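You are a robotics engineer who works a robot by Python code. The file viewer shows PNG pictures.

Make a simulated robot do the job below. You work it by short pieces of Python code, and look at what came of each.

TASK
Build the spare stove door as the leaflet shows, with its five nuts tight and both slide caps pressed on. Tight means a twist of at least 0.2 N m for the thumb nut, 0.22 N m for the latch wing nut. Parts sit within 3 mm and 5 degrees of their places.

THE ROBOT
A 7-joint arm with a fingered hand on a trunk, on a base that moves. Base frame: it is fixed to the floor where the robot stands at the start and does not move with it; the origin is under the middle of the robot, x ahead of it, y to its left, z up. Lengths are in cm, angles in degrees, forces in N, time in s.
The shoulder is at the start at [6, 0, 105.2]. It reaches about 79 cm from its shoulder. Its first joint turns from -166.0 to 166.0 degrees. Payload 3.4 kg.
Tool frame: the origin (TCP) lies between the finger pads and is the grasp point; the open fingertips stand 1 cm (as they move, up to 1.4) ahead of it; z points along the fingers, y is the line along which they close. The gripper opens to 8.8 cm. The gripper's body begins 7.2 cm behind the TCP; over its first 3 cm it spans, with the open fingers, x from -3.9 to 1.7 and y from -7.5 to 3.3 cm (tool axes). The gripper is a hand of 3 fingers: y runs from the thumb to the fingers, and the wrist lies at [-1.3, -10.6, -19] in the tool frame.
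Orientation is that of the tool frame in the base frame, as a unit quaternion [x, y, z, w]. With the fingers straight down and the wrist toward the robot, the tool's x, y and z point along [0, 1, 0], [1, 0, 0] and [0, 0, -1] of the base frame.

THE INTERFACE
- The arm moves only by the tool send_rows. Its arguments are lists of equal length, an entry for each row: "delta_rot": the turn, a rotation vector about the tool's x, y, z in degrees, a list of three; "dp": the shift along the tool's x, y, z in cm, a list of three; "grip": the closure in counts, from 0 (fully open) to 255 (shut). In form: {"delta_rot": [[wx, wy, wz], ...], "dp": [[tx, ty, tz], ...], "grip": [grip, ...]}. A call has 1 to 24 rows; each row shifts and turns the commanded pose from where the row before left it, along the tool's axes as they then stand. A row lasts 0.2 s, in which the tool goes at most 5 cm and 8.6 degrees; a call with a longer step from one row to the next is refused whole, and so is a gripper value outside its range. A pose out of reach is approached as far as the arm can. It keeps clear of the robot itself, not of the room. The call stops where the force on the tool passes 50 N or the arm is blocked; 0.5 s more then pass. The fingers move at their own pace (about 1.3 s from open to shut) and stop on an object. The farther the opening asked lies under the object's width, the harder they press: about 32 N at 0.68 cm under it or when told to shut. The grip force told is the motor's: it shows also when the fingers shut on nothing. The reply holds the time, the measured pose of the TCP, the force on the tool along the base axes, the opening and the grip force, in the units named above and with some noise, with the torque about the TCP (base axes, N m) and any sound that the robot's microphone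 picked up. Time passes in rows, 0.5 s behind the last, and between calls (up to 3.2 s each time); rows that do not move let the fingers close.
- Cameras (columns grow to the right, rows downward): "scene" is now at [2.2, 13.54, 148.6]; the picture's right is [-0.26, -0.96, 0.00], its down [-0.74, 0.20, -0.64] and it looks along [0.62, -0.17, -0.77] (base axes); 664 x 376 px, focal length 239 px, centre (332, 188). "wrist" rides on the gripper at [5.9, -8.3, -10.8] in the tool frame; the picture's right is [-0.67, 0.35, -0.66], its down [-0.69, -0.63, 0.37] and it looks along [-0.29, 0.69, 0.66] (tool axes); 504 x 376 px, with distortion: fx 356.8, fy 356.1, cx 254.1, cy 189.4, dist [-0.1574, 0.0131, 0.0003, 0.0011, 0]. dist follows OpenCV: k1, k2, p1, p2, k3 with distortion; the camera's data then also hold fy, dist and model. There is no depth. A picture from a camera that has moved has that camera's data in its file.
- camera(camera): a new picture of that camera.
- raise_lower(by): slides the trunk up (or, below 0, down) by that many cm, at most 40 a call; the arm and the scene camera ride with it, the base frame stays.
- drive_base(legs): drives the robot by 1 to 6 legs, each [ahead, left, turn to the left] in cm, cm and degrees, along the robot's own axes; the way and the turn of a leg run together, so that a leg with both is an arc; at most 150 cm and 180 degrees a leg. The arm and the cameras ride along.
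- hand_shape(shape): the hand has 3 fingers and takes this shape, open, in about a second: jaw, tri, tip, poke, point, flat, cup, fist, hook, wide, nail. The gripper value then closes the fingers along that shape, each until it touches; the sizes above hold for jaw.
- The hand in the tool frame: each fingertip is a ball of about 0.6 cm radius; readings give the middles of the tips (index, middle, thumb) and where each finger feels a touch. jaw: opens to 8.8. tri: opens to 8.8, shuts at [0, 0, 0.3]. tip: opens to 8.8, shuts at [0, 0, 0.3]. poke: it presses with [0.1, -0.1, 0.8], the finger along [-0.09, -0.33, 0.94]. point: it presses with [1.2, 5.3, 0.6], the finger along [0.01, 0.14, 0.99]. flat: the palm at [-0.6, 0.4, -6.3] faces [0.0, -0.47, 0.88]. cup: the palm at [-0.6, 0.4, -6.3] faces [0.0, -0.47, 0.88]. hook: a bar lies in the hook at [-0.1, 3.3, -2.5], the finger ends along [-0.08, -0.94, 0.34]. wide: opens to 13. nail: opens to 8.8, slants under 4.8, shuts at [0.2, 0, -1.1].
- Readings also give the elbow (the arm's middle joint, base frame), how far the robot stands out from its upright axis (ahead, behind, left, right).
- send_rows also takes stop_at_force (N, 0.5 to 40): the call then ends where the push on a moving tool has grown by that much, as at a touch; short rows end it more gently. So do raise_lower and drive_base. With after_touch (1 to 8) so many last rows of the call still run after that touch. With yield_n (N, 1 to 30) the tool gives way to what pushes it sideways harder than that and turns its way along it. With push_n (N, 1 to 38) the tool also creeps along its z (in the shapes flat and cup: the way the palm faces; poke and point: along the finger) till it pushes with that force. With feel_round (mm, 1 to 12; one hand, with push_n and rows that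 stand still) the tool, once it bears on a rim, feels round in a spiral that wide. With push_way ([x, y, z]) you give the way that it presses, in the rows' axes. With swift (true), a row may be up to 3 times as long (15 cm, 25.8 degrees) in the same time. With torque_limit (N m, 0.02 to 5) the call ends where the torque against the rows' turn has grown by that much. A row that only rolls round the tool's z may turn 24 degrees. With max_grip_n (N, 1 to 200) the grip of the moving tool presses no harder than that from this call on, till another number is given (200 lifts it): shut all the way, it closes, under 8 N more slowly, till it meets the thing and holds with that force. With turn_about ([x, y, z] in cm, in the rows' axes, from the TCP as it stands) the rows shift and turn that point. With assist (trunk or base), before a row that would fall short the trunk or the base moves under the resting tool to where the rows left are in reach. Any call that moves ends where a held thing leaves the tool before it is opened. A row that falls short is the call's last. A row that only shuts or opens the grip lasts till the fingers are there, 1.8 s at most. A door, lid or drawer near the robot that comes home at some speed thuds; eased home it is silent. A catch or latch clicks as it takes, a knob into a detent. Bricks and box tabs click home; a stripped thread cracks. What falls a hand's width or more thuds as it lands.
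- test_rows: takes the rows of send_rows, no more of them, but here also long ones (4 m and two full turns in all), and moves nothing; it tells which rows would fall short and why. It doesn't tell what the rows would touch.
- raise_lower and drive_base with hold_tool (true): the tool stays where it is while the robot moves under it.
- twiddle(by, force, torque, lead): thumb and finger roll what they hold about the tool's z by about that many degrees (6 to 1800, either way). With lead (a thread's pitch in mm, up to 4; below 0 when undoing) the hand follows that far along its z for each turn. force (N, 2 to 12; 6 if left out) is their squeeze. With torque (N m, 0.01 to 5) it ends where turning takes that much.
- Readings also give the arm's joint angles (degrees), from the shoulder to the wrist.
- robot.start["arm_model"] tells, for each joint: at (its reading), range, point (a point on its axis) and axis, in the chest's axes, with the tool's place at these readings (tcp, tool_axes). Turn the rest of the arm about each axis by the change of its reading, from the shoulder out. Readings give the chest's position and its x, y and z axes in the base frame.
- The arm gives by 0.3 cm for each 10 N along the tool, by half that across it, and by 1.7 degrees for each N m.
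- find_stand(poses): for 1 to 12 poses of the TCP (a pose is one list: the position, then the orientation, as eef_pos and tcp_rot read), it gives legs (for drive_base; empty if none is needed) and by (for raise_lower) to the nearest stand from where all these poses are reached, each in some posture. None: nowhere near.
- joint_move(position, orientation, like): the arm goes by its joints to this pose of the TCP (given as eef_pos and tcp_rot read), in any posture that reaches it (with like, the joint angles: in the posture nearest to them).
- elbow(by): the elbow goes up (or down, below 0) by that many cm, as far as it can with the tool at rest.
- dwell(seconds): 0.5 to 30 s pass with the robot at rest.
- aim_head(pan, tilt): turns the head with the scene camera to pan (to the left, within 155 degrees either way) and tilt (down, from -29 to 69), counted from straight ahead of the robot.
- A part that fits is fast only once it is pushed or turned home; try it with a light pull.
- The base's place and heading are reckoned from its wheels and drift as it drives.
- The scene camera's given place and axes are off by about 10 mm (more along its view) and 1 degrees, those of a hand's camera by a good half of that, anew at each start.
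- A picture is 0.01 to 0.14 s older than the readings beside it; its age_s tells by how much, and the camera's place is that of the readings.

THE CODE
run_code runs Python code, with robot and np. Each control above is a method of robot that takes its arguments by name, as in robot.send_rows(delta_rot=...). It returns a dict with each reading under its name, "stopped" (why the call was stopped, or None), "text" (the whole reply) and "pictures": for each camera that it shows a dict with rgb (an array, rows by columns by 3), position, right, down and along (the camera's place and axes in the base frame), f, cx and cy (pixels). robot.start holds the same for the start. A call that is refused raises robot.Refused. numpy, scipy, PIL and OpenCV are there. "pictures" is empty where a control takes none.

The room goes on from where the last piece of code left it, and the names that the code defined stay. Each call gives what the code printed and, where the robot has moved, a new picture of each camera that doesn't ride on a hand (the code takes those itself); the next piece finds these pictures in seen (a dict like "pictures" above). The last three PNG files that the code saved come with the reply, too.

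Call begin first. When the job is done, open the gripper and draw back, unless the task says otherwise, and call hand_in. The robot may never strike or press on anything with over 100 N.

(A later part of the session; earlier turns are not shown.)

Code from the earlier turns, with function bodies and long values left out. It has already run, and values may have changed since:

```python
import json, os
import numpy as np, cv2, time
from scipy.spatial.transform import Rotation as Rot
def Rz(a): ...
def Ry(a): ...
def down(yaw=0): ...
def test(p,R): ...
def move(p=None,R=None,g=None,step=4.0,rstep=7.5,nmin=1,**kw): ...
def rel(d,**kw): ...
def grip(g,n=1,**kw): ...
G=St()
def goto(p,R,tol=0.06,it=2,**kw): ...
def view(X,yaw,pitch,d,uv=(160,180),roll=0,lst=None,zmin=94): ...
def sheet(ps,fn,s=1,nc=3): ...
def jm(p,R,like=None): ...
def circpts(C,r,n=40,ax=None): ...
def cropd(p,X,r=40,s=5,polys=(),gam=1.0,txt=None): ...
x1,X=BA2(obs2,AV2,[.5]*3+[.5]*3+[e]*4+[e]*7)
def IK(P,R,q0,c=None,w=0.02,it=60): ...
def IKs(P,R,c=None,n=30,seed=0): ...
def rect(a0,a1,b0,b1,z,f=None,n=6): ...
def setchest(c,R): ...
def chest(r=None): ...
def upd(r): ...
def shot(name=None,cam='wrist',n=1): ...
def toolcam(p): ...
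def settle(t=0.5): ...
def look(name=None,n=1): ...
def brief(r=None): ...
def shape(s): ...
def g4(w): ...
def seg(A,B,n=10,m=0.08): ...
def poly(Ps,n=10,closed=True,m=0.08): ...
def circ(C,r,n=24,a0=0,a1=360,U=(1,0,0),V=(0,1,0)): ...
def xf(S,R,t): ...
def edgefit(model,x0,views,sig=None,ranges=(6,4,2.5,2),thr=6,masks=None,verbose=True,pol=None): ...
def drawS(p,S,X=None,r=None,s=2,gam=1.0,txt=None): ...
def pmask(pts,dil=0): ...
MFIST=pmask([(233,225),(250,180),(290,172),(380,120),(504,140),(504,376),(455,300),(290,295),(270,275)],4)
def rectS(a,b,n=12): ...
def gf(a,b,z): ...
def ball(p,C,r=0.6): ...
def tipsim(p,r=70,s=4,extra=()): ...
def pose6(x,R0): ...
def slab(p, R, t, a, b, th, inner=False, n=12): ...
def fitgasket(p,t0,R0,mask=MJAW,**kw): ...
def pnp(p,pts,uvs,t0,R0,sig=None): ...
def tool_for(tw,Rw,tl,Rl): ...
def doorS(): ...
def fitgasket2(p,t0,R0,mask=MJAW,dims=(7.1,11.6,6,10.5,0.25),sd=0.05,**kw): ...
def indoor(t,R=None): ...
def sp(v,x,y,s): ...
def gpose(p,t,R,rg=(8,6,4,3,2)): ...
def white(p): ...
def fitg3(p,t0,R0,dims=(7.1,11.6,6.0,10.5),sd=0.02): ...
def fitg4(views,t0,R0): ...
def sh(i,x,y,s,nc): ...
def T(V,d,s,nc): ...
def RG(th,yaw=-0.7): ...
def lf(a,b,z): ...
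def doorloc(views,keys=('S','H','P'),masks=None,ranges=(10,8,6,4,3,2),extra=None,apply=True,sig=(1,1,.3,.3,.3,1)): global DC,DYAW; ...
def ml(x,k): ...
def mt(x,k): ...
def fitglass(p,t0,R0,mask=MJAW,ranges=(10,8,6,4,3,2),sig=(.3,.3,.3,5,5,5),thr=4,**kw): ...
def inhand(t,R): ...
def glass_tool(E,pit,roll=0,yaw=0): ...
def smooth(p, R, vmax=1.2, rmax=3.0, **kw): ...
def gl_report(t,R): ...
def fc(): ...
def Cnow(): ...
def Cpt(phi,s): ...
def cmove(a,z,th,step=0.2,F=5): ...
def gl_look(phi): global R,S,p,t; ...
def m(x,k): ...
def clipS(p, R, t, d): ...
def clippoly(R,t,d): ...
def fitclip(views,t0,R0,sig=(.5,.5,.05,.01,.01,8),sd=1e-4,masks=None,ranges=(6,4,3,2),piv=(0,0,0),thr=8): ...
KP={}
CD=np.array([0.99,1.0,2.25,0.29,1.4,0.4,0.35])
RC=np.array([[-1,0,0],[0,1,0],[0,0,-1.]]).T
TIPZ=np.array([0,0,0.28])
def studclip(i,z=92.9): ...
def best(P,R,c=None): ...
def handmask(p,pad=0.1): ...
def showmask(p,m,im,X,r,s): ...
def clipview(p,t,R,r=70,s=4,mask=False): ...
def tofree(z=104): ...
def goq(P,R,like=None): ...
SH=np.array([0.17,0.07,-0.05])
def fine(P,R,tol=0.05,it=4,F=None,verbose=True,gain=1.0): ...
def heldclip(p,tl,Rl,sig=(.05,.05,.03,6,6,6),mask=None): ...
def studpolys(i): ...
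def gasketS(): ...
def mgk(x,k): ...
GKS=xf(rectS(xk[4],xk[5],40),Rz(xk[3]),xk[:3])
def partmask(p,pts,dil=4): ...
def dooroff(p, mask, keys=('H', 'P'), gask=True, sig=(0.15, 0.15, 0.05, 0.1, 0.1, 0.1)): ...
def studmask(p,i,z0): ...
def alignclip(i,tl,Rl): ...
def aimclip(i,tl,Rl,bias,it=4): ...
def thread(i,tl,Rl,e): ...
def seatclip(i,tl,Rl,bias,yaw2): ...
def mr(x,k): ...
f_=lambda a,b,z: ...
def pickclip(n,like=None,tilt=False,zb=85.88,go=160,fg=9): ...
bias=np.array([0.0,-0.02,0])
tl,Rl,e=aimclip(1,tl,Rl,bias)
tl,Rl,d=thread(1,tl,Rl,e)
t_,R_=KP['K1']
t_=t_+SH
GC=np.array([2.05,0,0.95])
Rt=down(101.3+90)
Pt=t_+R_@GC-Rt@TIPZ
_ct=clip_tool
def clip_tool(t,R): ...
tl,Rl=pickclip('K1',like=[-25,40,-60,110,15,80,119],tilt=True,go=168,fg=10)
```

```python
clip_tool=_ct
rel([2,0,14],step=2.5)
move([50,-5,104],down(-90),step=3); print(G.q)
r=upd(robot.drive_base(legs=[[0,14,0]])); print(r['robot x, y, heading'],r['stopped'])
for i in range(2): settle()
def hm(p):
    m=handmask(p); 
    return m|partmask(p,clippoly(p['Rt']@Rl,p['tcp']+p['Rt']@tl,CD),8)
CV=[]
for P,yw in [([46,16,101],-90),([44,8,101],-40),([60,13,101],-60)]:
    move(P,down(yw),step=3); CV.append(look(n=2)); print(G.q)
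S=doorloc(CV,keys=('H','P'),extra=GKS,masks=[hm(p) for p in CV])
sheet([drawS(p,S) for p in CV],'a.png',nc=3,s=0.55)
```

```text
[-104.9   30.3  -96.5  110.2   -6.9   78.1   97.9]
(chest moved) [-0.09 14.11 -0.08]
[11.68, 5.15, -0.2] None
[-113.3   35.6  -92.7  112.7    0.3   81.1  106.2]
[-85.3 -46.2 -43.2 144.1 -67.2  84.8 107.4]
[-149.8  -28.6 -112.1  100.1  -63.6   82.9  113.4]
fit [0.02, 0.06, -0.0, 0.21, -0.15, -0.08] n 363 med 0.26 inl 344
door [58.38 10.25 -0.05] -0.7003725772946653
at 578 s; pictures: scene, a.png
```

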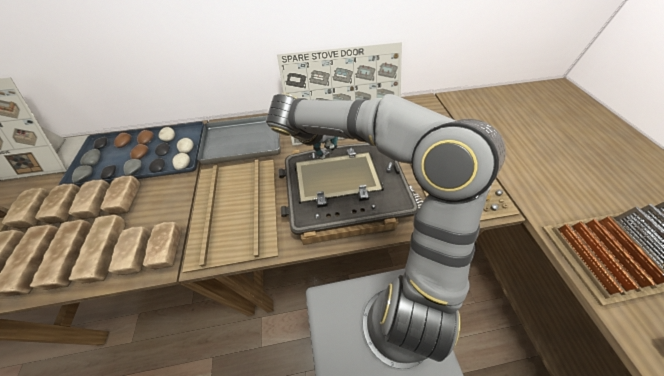

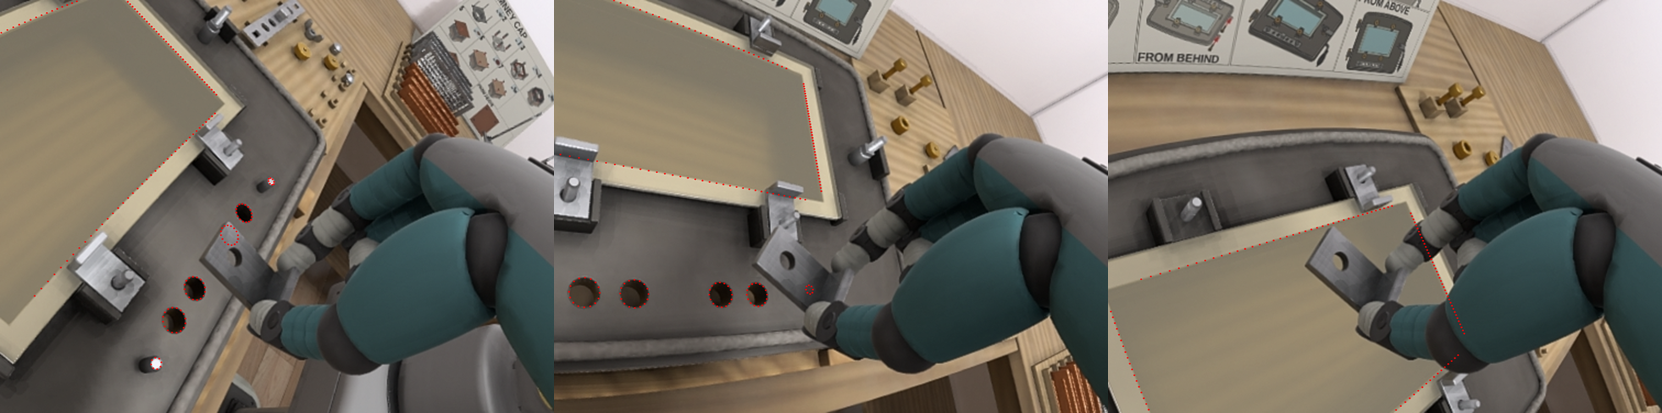

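```python
move([58,13,108],down(-70),step=3)
goq(np.array([60,14,108]),down(-85),[-35,25,-13,80,-24,90,115])
tl,Rl,err=alignclip(3,tl,Rl)
```

```text
Traceback (most recent call last):
  File "code93", line 3, in <module>
    goq(np.array([60,14,108]),down(-85),[-35,25,-13,80,-24,90,115])
    ~~~^^^^^^^^^^^^^^^^^^^^^^^^^^^^^^^^^^^^^^^^^^^^^^^^^^^^^^^^^^^^
  File "code74", line 27, in goq
    return jm(P,R,q)
  File "code17", line 5, in jm
    r=upd(robot.joint_move(position=[float(v) for v in p],orientation=quat(R),**kw)); brief(); return r
          ~~~~~~~~~~~~~~~~^^^^^^^^^^^^^^^^^^^^^^^^^^^^^^^^^^^^^^^^^^^^^^^^^^^^^^^^^
Refused: it found no way there; nothing moved
at 579 s; pictures: scene
```

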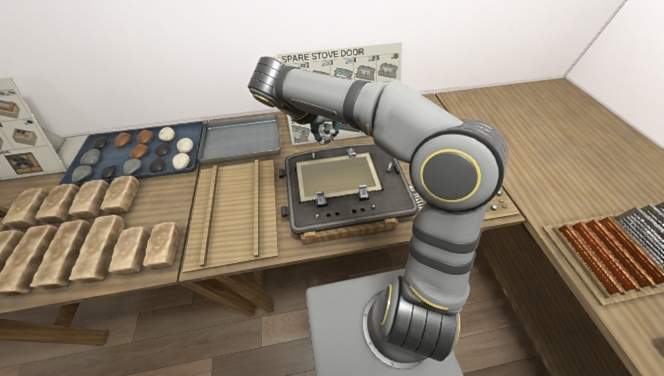

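```python
print(G.q)
def tryq(P,R,like):
    try:
        q,e,el=IK(P,R,like); print('want',q.round(0),round(e,2)); jm(P,R,q); return True
    except robot.Refused as ex: print('refused',ex); return False
move([48,12,110],down(-45),step=3); print(G.q)
for like in ([-70,-8,-45,110,-35,75,80],[-20,0,0,105,-30,70,70]):
    tryq(np.array([48,12,110]),down(-45),like)
```

```text
[-151.   -24.2 -110.    90.7  -56.8   96.3  113.6]
[-100.1  -35.7  -47.6  119.1  -61.8   96.7  104.1]
want [-68. -23. -29. 119. -48.  82.  94.] 0.0
p [ 47.99  12.03 109.88] | ft_force: [0.8, 0.5, -1.1] | torque: [-0.01, 0.0, 0.0] | finger_gap: 1.86 | finger_force: 9.9 | fingertips: [[-0.1, 1.47, 0.29], [-0.76, -0.12, -4.89], [0.02, -1.41, 0.23]] | touch: [[0.0, 1.0, 0.28], -, [-0.02, -0.99, 0.17]] | joint angles: [-65.2, -22.3, -26.5, 119.4, -47.5, 80.9, 93.1]
want [-22. -20.   8. 119. -35.  72.  83.] 0.0
p [ 48.04  11.99 109.86] | ft_force: [0.3, 0.4, 0.0] | torque: [-0.01, 0.02, 0.0] | finger_gap: 1.86 | finger_force: 9.7 | fingertips: [[-0.1, 1.47, 0.29], [-0.76, -0.12, -4.89], [0.02, -1.41, 0.23]] | touch: [[-0.02, 1.04, 0.31], -, [0.0, -0.96, 0.2]] | joint angles: [-21.7, -19.5, 7.7, 119.4, -35.0, 72.1, 83.0]
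at 584 s; pictures: scene
```

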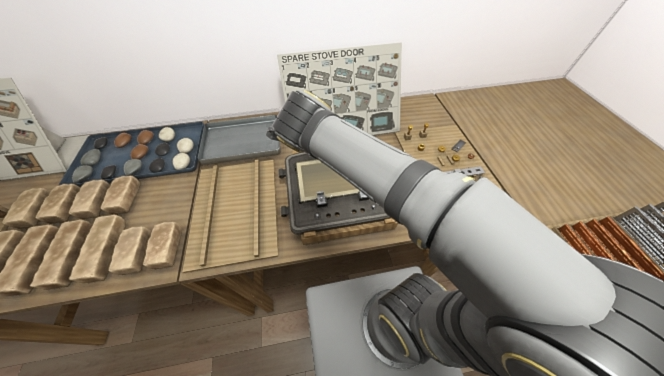

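```python
tl,Rl,err=alignclip(3,tl,Rl)
```

```text
[-20.9  47.2   5.2  54.  -33.1 100.2 115.3]
fit [0.09, 0.27, 0.0, -4.51, 0.09, 2.63, 0.0, 0.0, 0.0, -0.0, 0.0, 0.0, 0.0] n 34 med 0.31 inl 27
in hand [ 2.15 -0.18  1.02] [5.83 5.51 3.49]
fine 2 err [ 0.08  0.   -0.04] 0.36
fit [-0.02, 0.03, 0.0, -0.61, -0.1, 0.84, 0.0, 0.0, 0.0, -0.0, 0.0, -0.0, 0.0] n 33 med 0.31 inl 28
in hand [ 2.13 -0.23  1.02] [6.47 5.6  4.31]
fit [0.03, 0.04, -0.0, 0.03, -0.0, 0.03] n 68 med 0.23 inl 66
hole-stud [0.04 0.   0.31] abs [0.07 0.05 0.31] [   0.68   -1.11 -179.26]
at 593 s; pictures: scene, a.png
```

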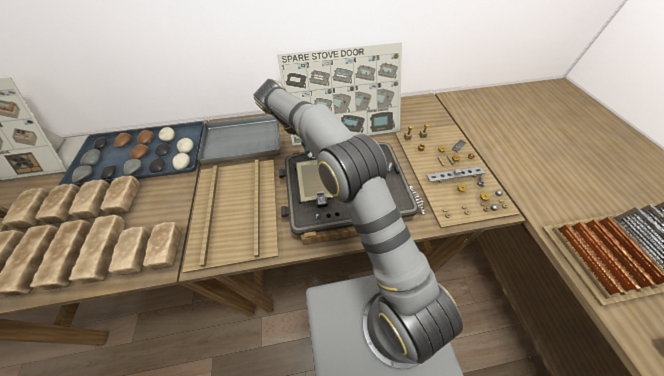

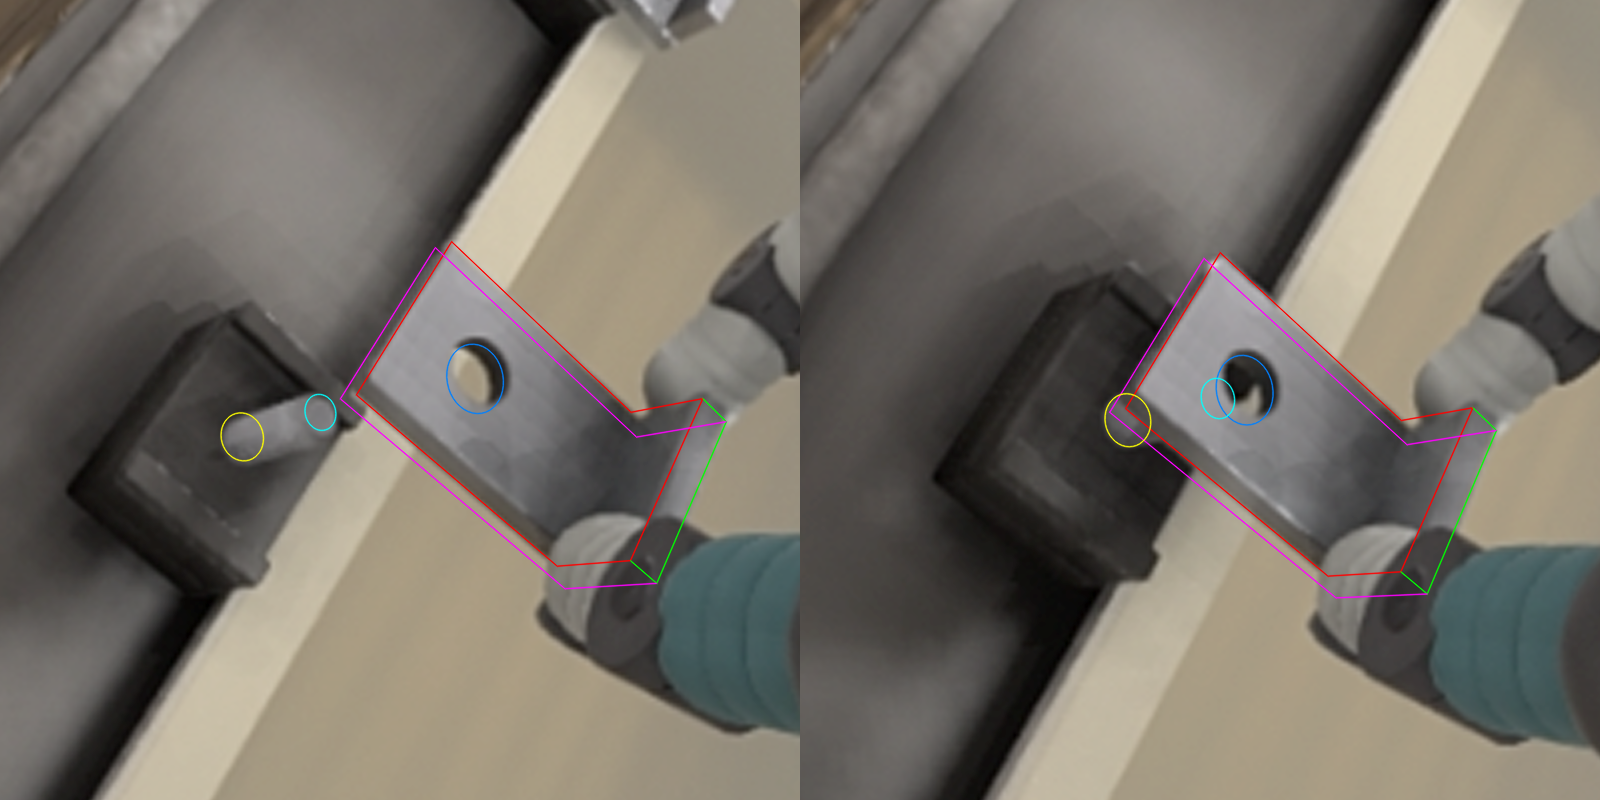

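```python
def heldclip(p,tl,Rl,sig=(.05,.05,.03,4,4,4),mask=None,ranges=(4,3,2)):
    m=handmask(p) if mask is None else handmask(p)|mask
    t_,R_,_=fitclip([p],G.p+G.R@tl,G.R@Rl,sig=sig,masks=[m],piv=GC,ranges=ranges); tl,Rl=inhand(t_,R_); print('in hand',tl,Rot.from_matrix(RC.T@Rl).as_rotvec(degrees=True)); return t_,R_,tl,Rl
p=look(n=3)
ims=[]
for pit in (3,6):
    Rl=RC@Ry(pit); tl=np.array([0,0.03,0.3])-Rl@GC
    t_,R_,tl,Rl=heldclip(p,tl,Rl,ranges=(4,3,3,2))
    ims.append(cropd(p,t_+R_@[.6,0,0],65,6,clippoly(R_,t_,CD)+studpolys(3),0.8))
sheet(ims,'a.png',nc=2); print(t_-studclip(3,94.67)[0])
```

```text
fit [-0.04, -0.01, 0.01, 2.05, 1.72, 1.06, -0.0, 0.0, 0.0, 0.0, 0.0, -0.0, -0.0] n 36 med 0.21 inl 36
in hand [ 2.02 -0.02  1.21] [-1.84  1.03  1.  ]
fit [-0.04, -0.01, 0.01, 2.25, 4.75, 1.36, -0.0, 0.0, 0.0, 0.0, 0.0, -0.0, -0.0] n 36 med 0.2 inl 36
in hand [ 2.02 -0.02  1.21] [-1.83  0.97  0.95]
[-0.06 -0.14  0.12]
at 593 s; pictures: scene, a.png
```

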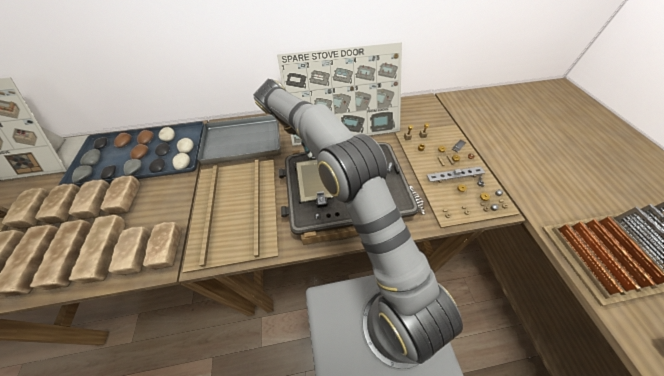

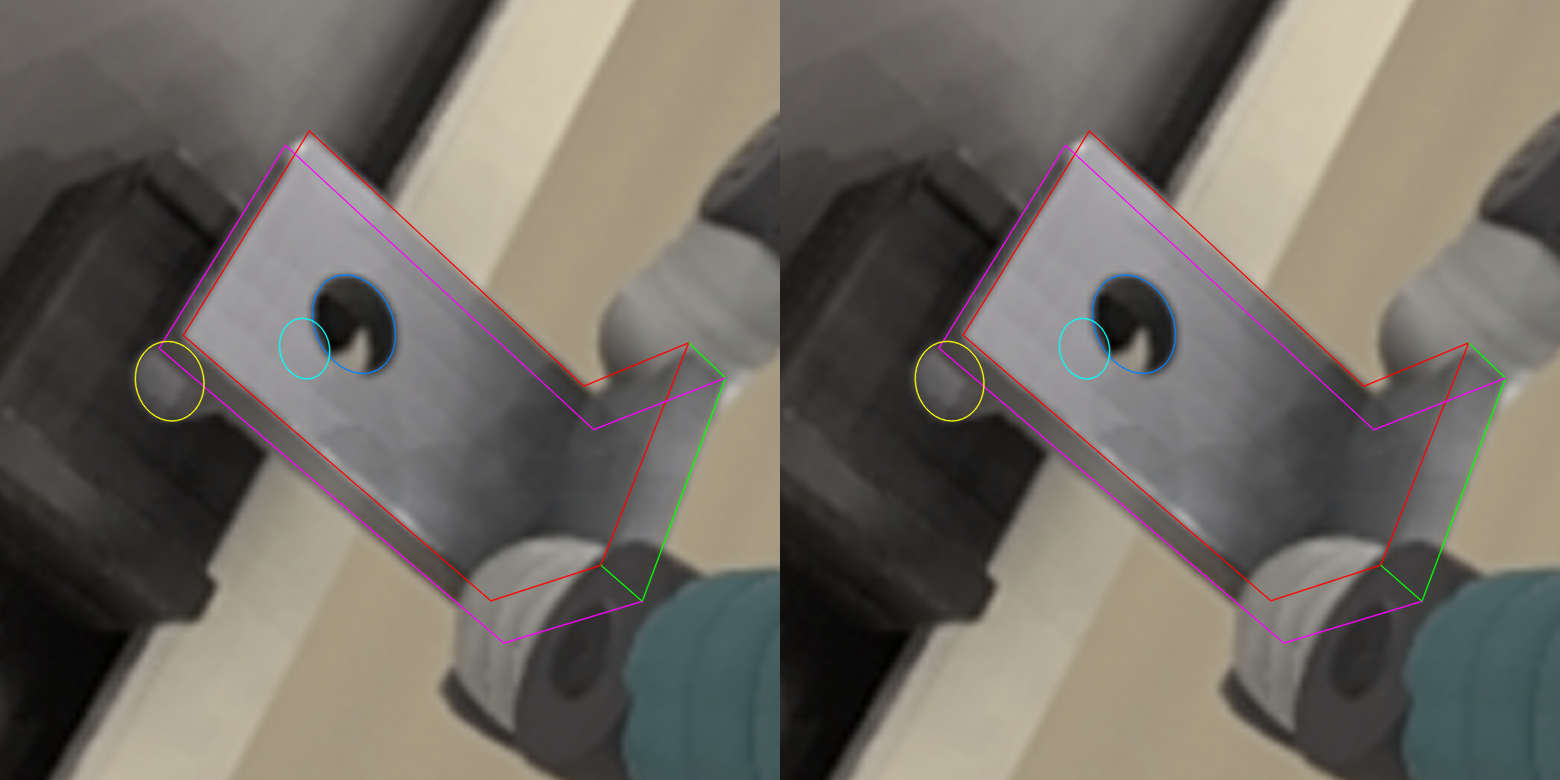

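```python
bias=np.array([0.03,0.04,0])
rel([0,0,0.3],step=0.3)
Pt,Rt=tool_for(studclip(3,95.05)[0]+bias,studclip(3)[1],tl,Rl); move(Pt,Rt,step=0.3,rstep=1.5)
tl,Rl,e=aimclip(3,tl,Rl,bias)
tl,Rl,d=thread(3,tl,Rl,e)
```

```text
fit [0.02, 0.0, -0.01, -0.15, 1.81, -0.69, 0.0, 0.0, -0.0, 0.0, -0.0, 0.0, -0.0] n 37 med 0.15 inl 37
in hand [ 2.01 -0.    1.28] [-1.65 -0.84  0.29]
err [0.08 0.05 0.44]
fit [-0.03, -0.01, 0.0, 0.06, 0.43, -0.28, 0.0, 0.0, -0.0, 0.0, -0.0, 0.0, -0.0] n 36 med 0.14 inl 36
in hand [1.97 0.01 1.29] [-1.7  -1.28  0.01]
err [-0.11  0.01  0.3 ]
fit [0.04, -0.01, 0.0, -0.37, -0.15, -0.07, 0.0, 0.0, -0.0, 0.0, -0.0, 0.0, -0.0] n 36 med 0.13 inl 35
in hand [2.01 0.03 1.29] [-1.33 -1.13 -0.05]
err [ 0.02 -0.01  0.27]
[-0.67, -1.05, -0.38]
fit [-0.01, 0.01, 0.0, -0.84, -1.17, -2.44, 0.0, -0.0, 0.0, -0.0, 0.0, 0.0, 0.0] n 24 med 0.18 inl 24
in hand [2.02 0.13 1.25] [-0.48  0.02 -2.5 ]
[ 0.08  0.04 -0.54] [ 1.05  1.25 -2.77]
at 601 s; pictures: scene, a.png
```

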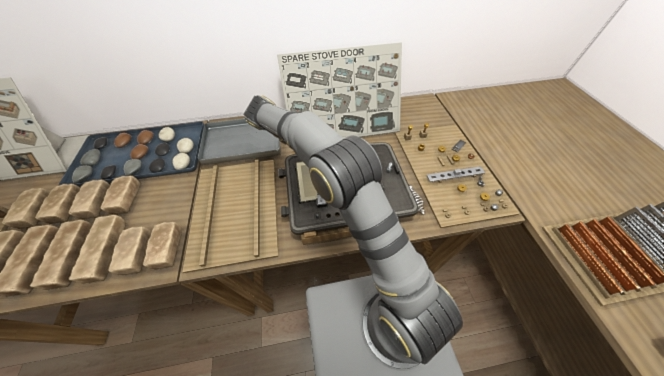

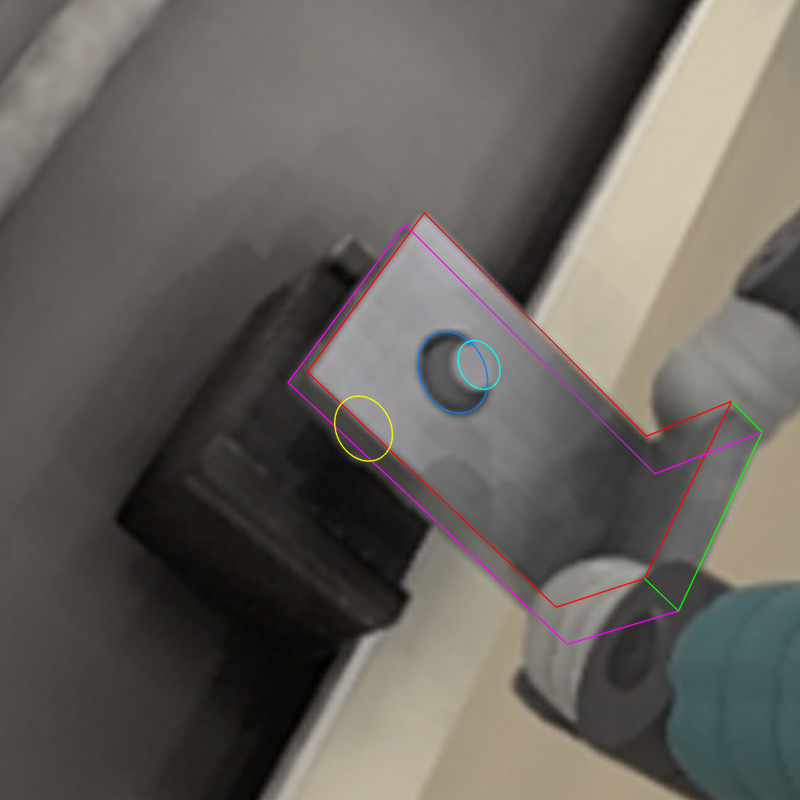

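```python
tl,Rl=seatclip(3,tl,Rl,np.array([0.02,0.0,0]),-5)
```

```text
[0.42, -1.19, 0.16]
fit [-0.05, -0.0, 0.0, -3.89, -0.83, 2.01, 0.0, -0.0, -0.0, 0.0, -0.0, -0.0, -0.0] n 18 med 0.3 inl 14
in hand [1.98 0.12 1.21] [ 3.41  0.8  -0.47]
[-0.13  0.05  0.68] [3.65 1.07 2.17]
STOPPED: stopped in row 9: the force on the tool changed by as much as was asked; the commanded pose now lies on the row's line, as far along as the tool got
[0.32, -0.34, 0.73]
fit [0.05, 0.01, -0.0, 0.8, -0.58, 0.14, 0.0, 0.0, 0.0, -0.0, 0.0, 0.0, 0.0] n 26 med 0.1 inl 26
in hand [2.04 0.09 1.2 ] [ 2.61  1.38 -0.32]
[ 0.12  0.03 -0.03] [-0.17  0.6   0.51]
fit [-0.01, 0.03, 0.01, -0.18, -0.46, -0.08, 0.0, 0.0, 0.0, -0.0, 0.0, -0.0, -0.0] n 76 med 0.28 inl 65
seated [ 0.11  0.06 -0.02] [0.   1.06 0.43]
at 614 s; pictures: scene, a.png
```

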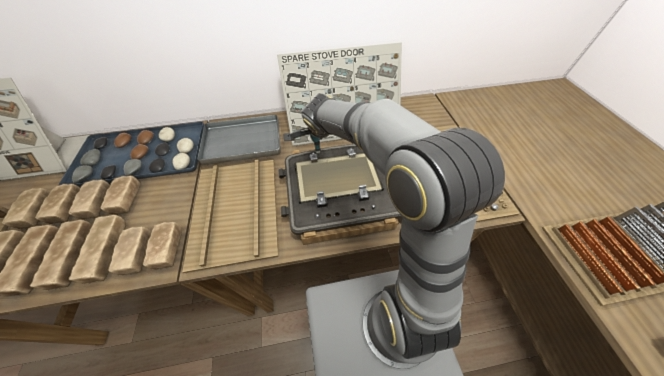

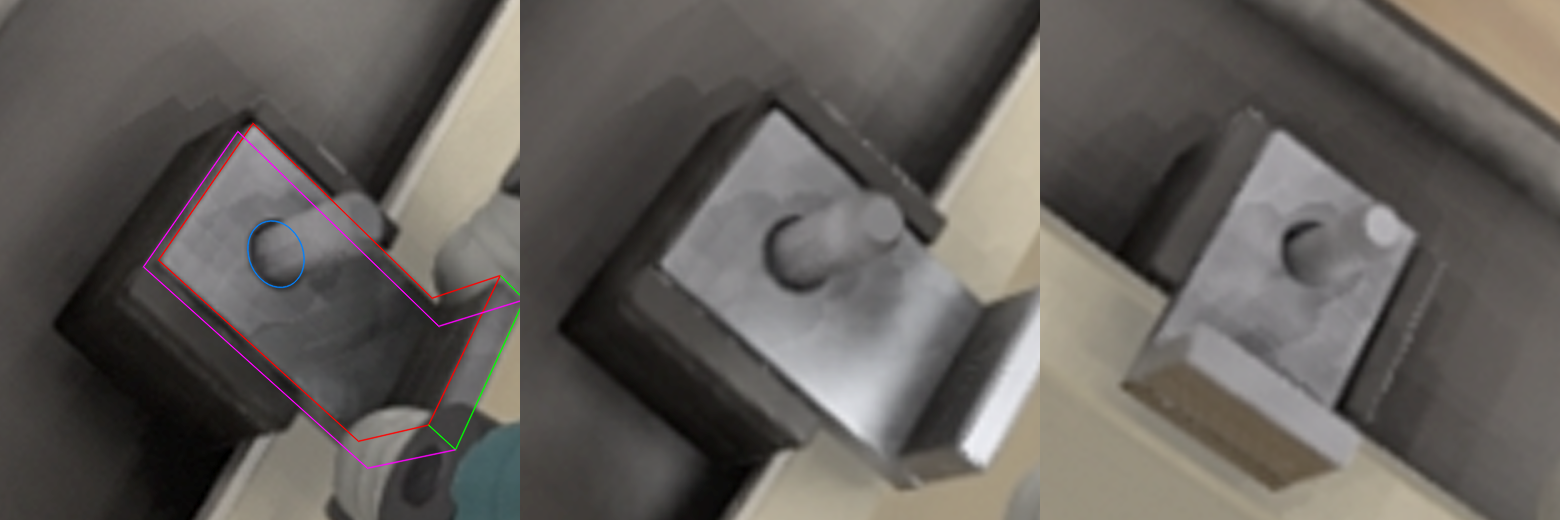

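```python
tofree(106); shape('fist')
move([48,-18,104],down(-40))
NV=[]
view([50,-29,86.6],-30,-15,19,lst=NV,zmin=90,uv=(170,200))
view([49,-34,86.6],-70,-15,19,lst=NV,zmin=90,uv=(170,200))
view([48,-33,86.6],-30,20,21,lst=NV,zmin=90,uv=(170,200))
sheet([drawS(p,None) for p in NV],'a.png',nc=2,s=0.85)
```

```text
0 [50, -29, 86.6] -30 -15 [ 45.43 -29.78  90.32] [11.2, 28.7, -56.8, 127.4, 114.4, 46.0, -123.4]
1 [49, -34, 86.6] -70 -15 [ 45.07 -31.48  90.46] [-15.2, 36.3, -68.4, 129.3, 154.3, 13.5, -116.0]
2 [48, -33, 86.6] -30 20 [ 45.42 -34.8   93.67] [105.7, 68.1, 85.8, 83.8, 110.0, -71.7, -172.6]
at 628 s; pictures: scene, a.png
```

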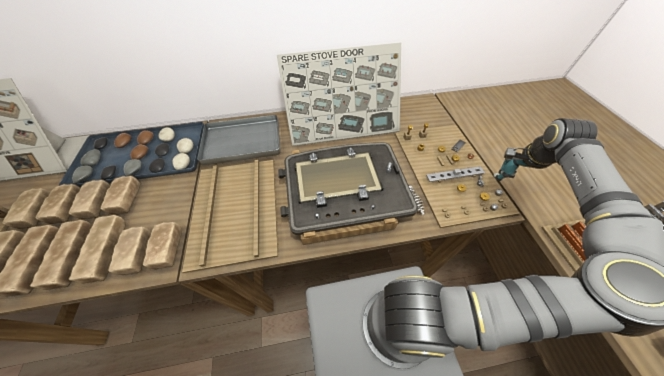

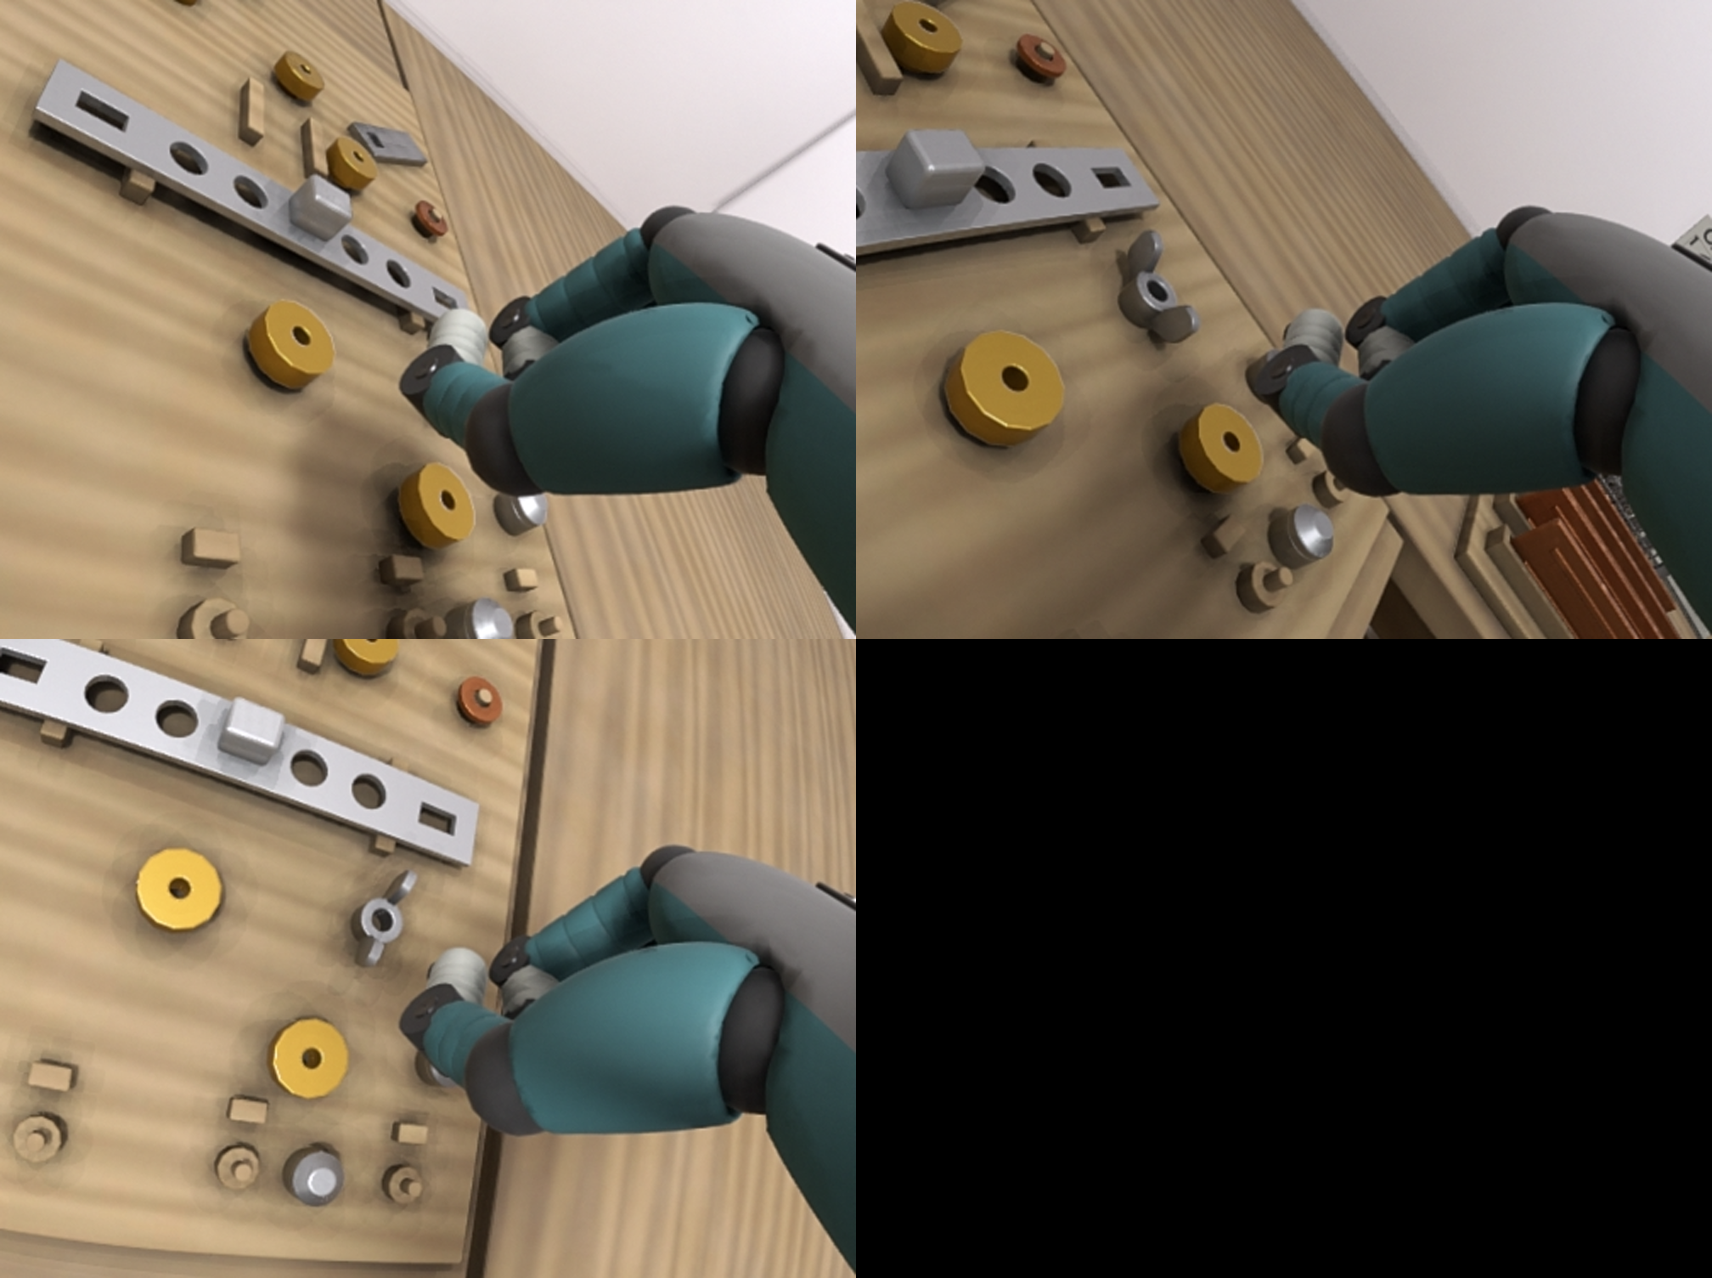

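```python
print(G.r['elbow'])
rel([0,3,12],step=3); print(G.q)
ok=tryq(np.array([50,-24,106]),down(-40),[45,15,0,95,0,40,-5])
if not ok: tryq(np.array([50,-24,106]),down(-40),[70,30,40,95,100,-50,-120])
def nutS(p,c,r=1.3,hd=1.0,rh=0.3,R=np.eye(3),side=True):
    # c: centre of the top face
    v=R.T@(p['position']-c); az=np.degrees(np.arctan2(v[1],v[0]))
    S=[circ([0,0,0],r,32),circ([0,0,0],rh,12)]
    if side: S.append(circ([0,0,-hd],r,12,az-60,az+70))
    return xf(np.concatenate(S),R,c)
def nutpoly(c,R=np.eye(3),r=1.3,hd=1.0): return [circpts([0,0,0],r)@R.T+c,circpts([0,0,0],0.3)@R.T+c,circpts([0,0,-hd],r)@R.T+c]
NP={}
for n in('N1','N2'):
    x=edgefit(lambda x,k:nutS(NV[k],x[:3],x[3],x[4],x[5]),np.r_[X[n]+[.2,.1,-.05],1.3,1.0,.3],NV,masks=[MFIST]*3,thr=10); NP[n]=x[:3]
sheet([cropd(p,NP[n],40,5,nutpoly(NP[n],r=x[3],hd=x[4])+[circpts(np.r_[NP[n][:2],85.88],0.7)]) for n in NP for p in NV],'a.png')
print(NP['N1']-X['N1'],NP['N2']-X['N2'])
```

```text
[14.49, -19.1, 114.71]
[ 105.5   59.4   97.4   78.1  116.7  -85.7 -172.4]
want [ 45.  -2.  -0. 110.   5.  35.  -8.] 0.0
p [ 50.16 -23.99 106.  ] | ft_force: [-0.3, -1.0, 0.3] | torque: [0.02, -0.01, 0.0] | finger_gap: 8.05 | finger_force: 0.0 | fingertips: [[0.41, -0.37, -4.92], [-0.82, -0.63, -4.8], [1.73, 1.43, -1.63]] | joint angles: [65.7, -2.2, 20.5, 110.2, 6.2, 34.9, -8.6]
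fit [50.22, -28.39, 87.2, 1.26, 1.18, 0.31] n 164 med 0.43 inl 149
fit [45.84, -33.61, 87.23, 1.26, 0.9, 0.31] n 162 med 0.28 inl 153
[ 0.32  0.05 -0.14] [ 0.31  0.07 -0.11]
at 633 s; pictures: scene, a.png
```

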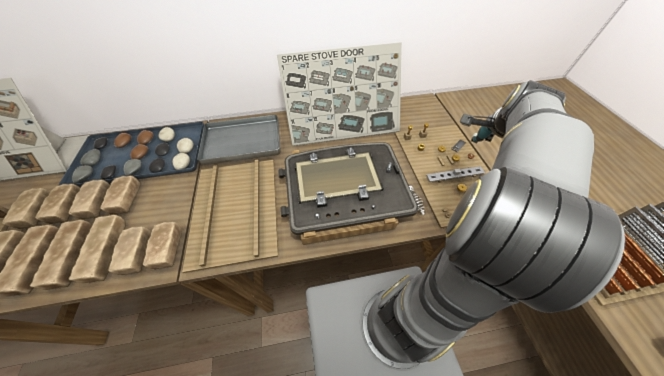

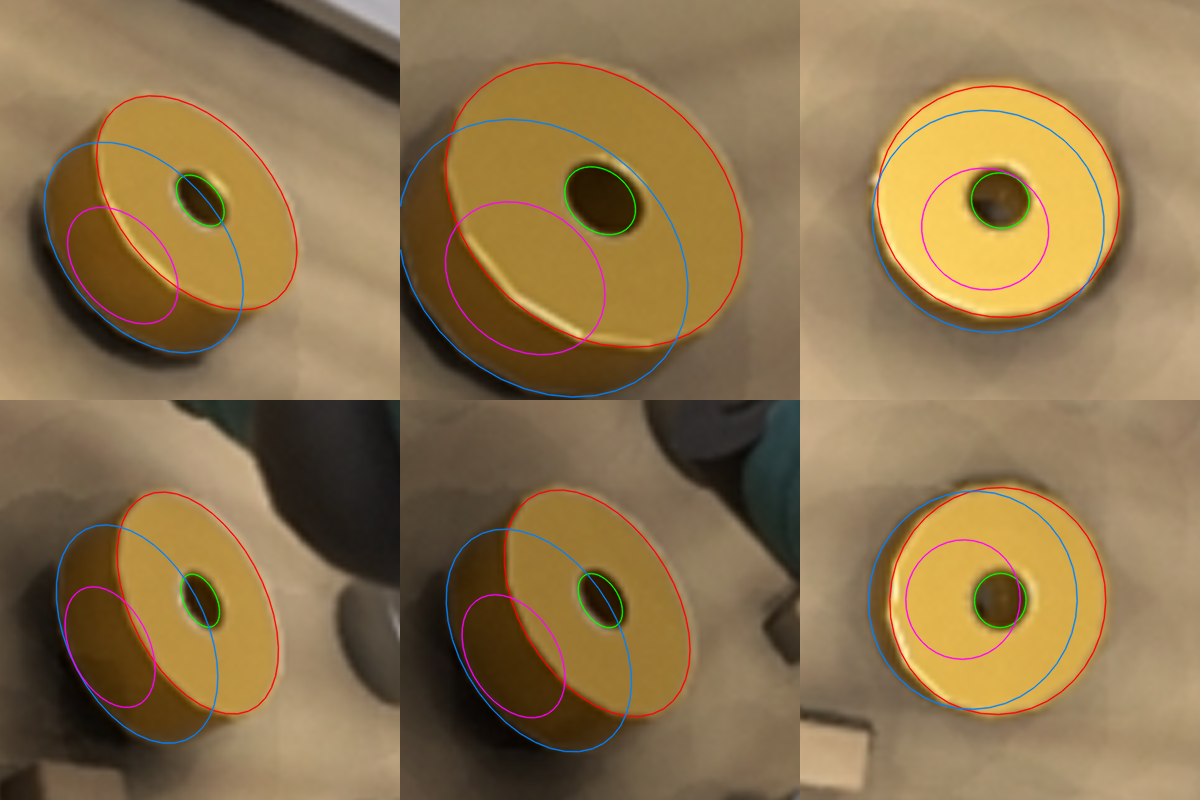

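```python
shape('tri')
for g in (100,140,165,185): r=grip(g); print(g,r['finger_gap'],r['fingertips'])
NP['N3']=X['N3']+[.3,.05,-.05]; NP['N4']=X['N4']+[.3,.05,-.1]
for n in NP: NP[n][2]=87.23
# postures for screwing at each stud
for i in (1,2,3,4):
    for yw in (-90,-45,0,45,90):
        print(i,yw,best(studclip(i,95)[0],down(yw)))
```

```text
100 5.42 [[0.63, 3.28, 0.42], [-0.75, 3.27, 0.28], [0.02, -3.26, 0.31]]
140 3.88 [[0.68, 2.51, 0.33], [-0.72, 2.5, 0.26], [0.06, -2.57, 0.27]]
165 3.16 [[0.67, 2.1, 0.36], [-0.7, 2.15, 0.31], [-0.01, -2.23, 0.23]]
185 2.28 [[0.7, 1.71, 0.29], [-0.68, 1.77, 0.3], [-0.04, -1.78, 0.32]]
1 -90 (38, array([-93.,  37., -72., 109.,   1.,  73., 110.]), array([ 20.,  22., 125.]))
1 -45 (18, array([ -5.,   1.,  31., 129., -47.,  55., 112.]), array([ 21.,   7., 131.]))
1 0 (5, array([-42., -13., -17., 142., -52.,  23.,  68.]), array([ 17.,   3., 131.]))
1 45 (9, array([-27.,  -8., -20., 138.,  47.,  27., -77.]), array([ 18.,   4., 131.]))
1 90 (27, array([   4.,    8.,    6.,  120., -137.,  -59.,   66.]), array([ 25.,   5., 130.]))
2 -90 (24, array([ -3.,   6.,  15., 123., -39.,  70., 128.]), array([ 24.,   6., 131.]))
2 -45 (6, array([ -2., -11.,  11., 141., 131., -39., -85.]), array([ 16.,   6., 131.]))
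2 0 None
2 45 (12, array([  27.,   -5.,    7.,  135., -128.,  -45.,   79.]), array([ 19.,   5., 131.]))
2 90 (31, array([   2.,   12.,  -18.,  116.,   40.,   73., -130.]), array([ 26.,   4., 130.]))
3 -90 (27, array([-32.,  49., -15.,  59., -23.,  88., 115.]), array([ 37.,  16., 120.]))
3 -45 (57, array([-28.,  29.,  -7.,  90., -40.,  53.,  91.]), array([ 32.,  12., 126.]))
3 0 (43, array([-13.,  20.,   1., 104., -24.,  21.,  34.]), array([ 29.,   8., 129.]))
3 45 (51, array([ -7.,  26.,  -4.,  96.,  44.,  38., -72.]), array([ 32.,   7., 127.]))
3 90 (43, array([   2.,   43.,    4.,   68.,   37.,   72., -102.]), array([ 38.,   5., 122.]))
4 -90 (41, array([-23.,  40., -18.,  76., -26.,  74., 108.]), array([ 36.,  12., 123.]))
4 -45 (46, array([-16.,  23., -10., 101., -41.,  40.,  80.]), array([ 31.,   8., 128.]))
4 0 (39, array([  2.,  17.,  -1., 108.,   8.,  18., -10.]), array([ 29.,   5., 129.]))
4 45 (54, array([  7.,  27.,  -7.,  93.,  48.,  48., -87.]), array([ 33.,   3., 127.]))
4 90 (38, array([  32.,   50.,   33.,   63.,   12.,   77., -101.]), array([ 37.,  -5., 120.]))
at 639 s; pictures: scene
```

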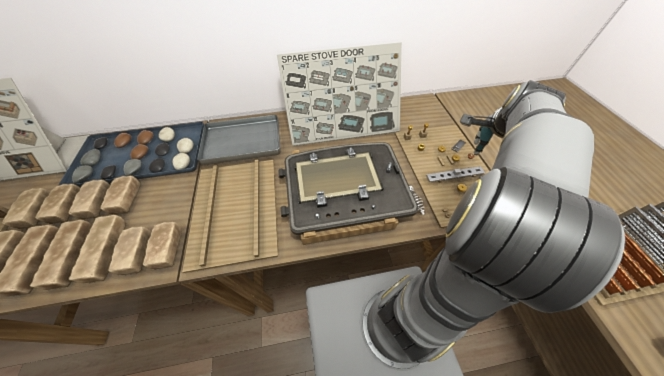

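```python
_hm=handmask
def handmask(p,pad=0.1):
    if p['rd']['shape']=='tri':
        q=dict(p); q['rd']=dict(p['rd'],shape='jaw'); return _hm(q,pad)
    return _hm(p,pad)
NR,NH=1.27,0.95
def fitnut(p,c,R=np.eye(3),sig=(.4,.4,.01,.01,.01),mask=None,ranges=(8,6,4,3,2),side=True):
    piv=np.array([0,0,-0.45]); pw=c+R@piv
    def ps(x): Rn=pose6(np.r_[x,0],R); return pw+x[:3]-Rn@piv,Rn
    x=edgefit(lambda x,k:nutS(p,ps(x)[0],NR,NH,0.31,ps(x)[1],side),np.zeros(5),[p],masks=[handmask(p) if mask is None else mask],thr=12,sig=sig,ranges=ranges)
    return ps(x)
def nutview(p,c,R=np.eye(3),extra=[],r=65,s=4): return cropd(p,c-[0,0,0.5],r,s,nutpoly(c,R,NR,NH)+extra,0.9)
def picknut(n,yaw,like=None,fg=10):
    c=NP[n].copy(); Rt=down(yaw); off=np.array([0,0.07,0.3-0.42])
    tofree(103)
    if G.r['shape']!='tri': shape('tri')
    if like is not None: assert tryq(c+[-2,2,16],Rt,like)
    else:
        tx=test(c+[0,0,14],Rt); assert tx.startswith('every'),tx
        move(c+[0,0,14],Rt,g=150)
    tx=test(c,Rt); assert tx.startswith('every'),tx
    goto(c-Rt@off+[0,0,2.6],Rt,g=150,step=2.5,it=1); p=look(n=2); print(G.q)
    c,_=fitnut(p,c); a=nutview(p,c)
    r=move(c-Rt@off+[0,0,0.1],Rt,step=0.4,stop_at_force=2.5); assert not r['stopped']
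    settle(); fine(c-Rt@off,Rt,it=2,tol=0.08)
    p=look(); c,_=fitnut(p,c,ranges=(4,3,2)); print('nut in tool',G.R.T@(c-G.p),G.r.get('touch'))
    grip(255,max_grip_n=fg); brief()
    p=look(); c,R=fitnut(p,c,sig=(.3,.3,.05,2,2)); b=nutview(p,c,R); tl,Rl=inhand(c,R)
    rel([0,0,2],step=0.5); p=look(); c,R=fitnut(p,G.p+G.R@tl,G.R@Rl,sig=(.1,.1,.03,3,3),ranges=(4,3,2)); tl,Rl=inhand(c,R)
    print('in hand',tl,Rl[:,2]); sheet([a,b,nutview(p,c,R)],'a.png')
    return tl,Rl
tl,Rl=picknut('N1',-40)
```

```text
[ 64.3  20.9  16.3 115.5   4.9   7.8 -15.6]
fit [0.01, -0.04, 0.0, -0.0, -0.0] n 50 med 0.23 inl 50
fine 1 err [-0.03  0.01 -0.02] 0.19
fit [0.01, 0.07, 0.0, -0.0, 0.0] n 49 med 0.21 inl 46
nut in tool [ 0.06  0.06 -0.14] None
p [ 50.15 -28.37  87.09] | ft_force: [-0.1, -0.1, 0.1] | mean force: [0.21, -0.23, 0.08] | torque: [0.02, 0.04, -0.01] | finger_gap: 1.84 | finger_force: 10.5 | fingertips: [[0.71, 1.55, 0.28], [-0.7, 1.46, 0.36], [0.02, -1.66, 0.29]] | touch: [[0.53, 1.18, 0.32], [-0.59, 1.14, 0.26], [-0.09, -1.27, 0.27]] | joint angles: [64.2, 24.8, 16.1, 116.0, 4.6, 3.5, -16.3] | joints allow a turn about the tool's z of: [0.0, -150.0]
fit [0.01, -0.09, 0.01, -1.33, -0.03] n 20 med 0.13 inl 20
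fit [0.0, -0.06, 0.0, -0.58, -0.76] n 20 med 0.14 inl 16
in hand [-0.03  0.16 -0.16] [ 0.01 -0.03 -1.  ]
at 652 s; pictures: scene, a.png
```

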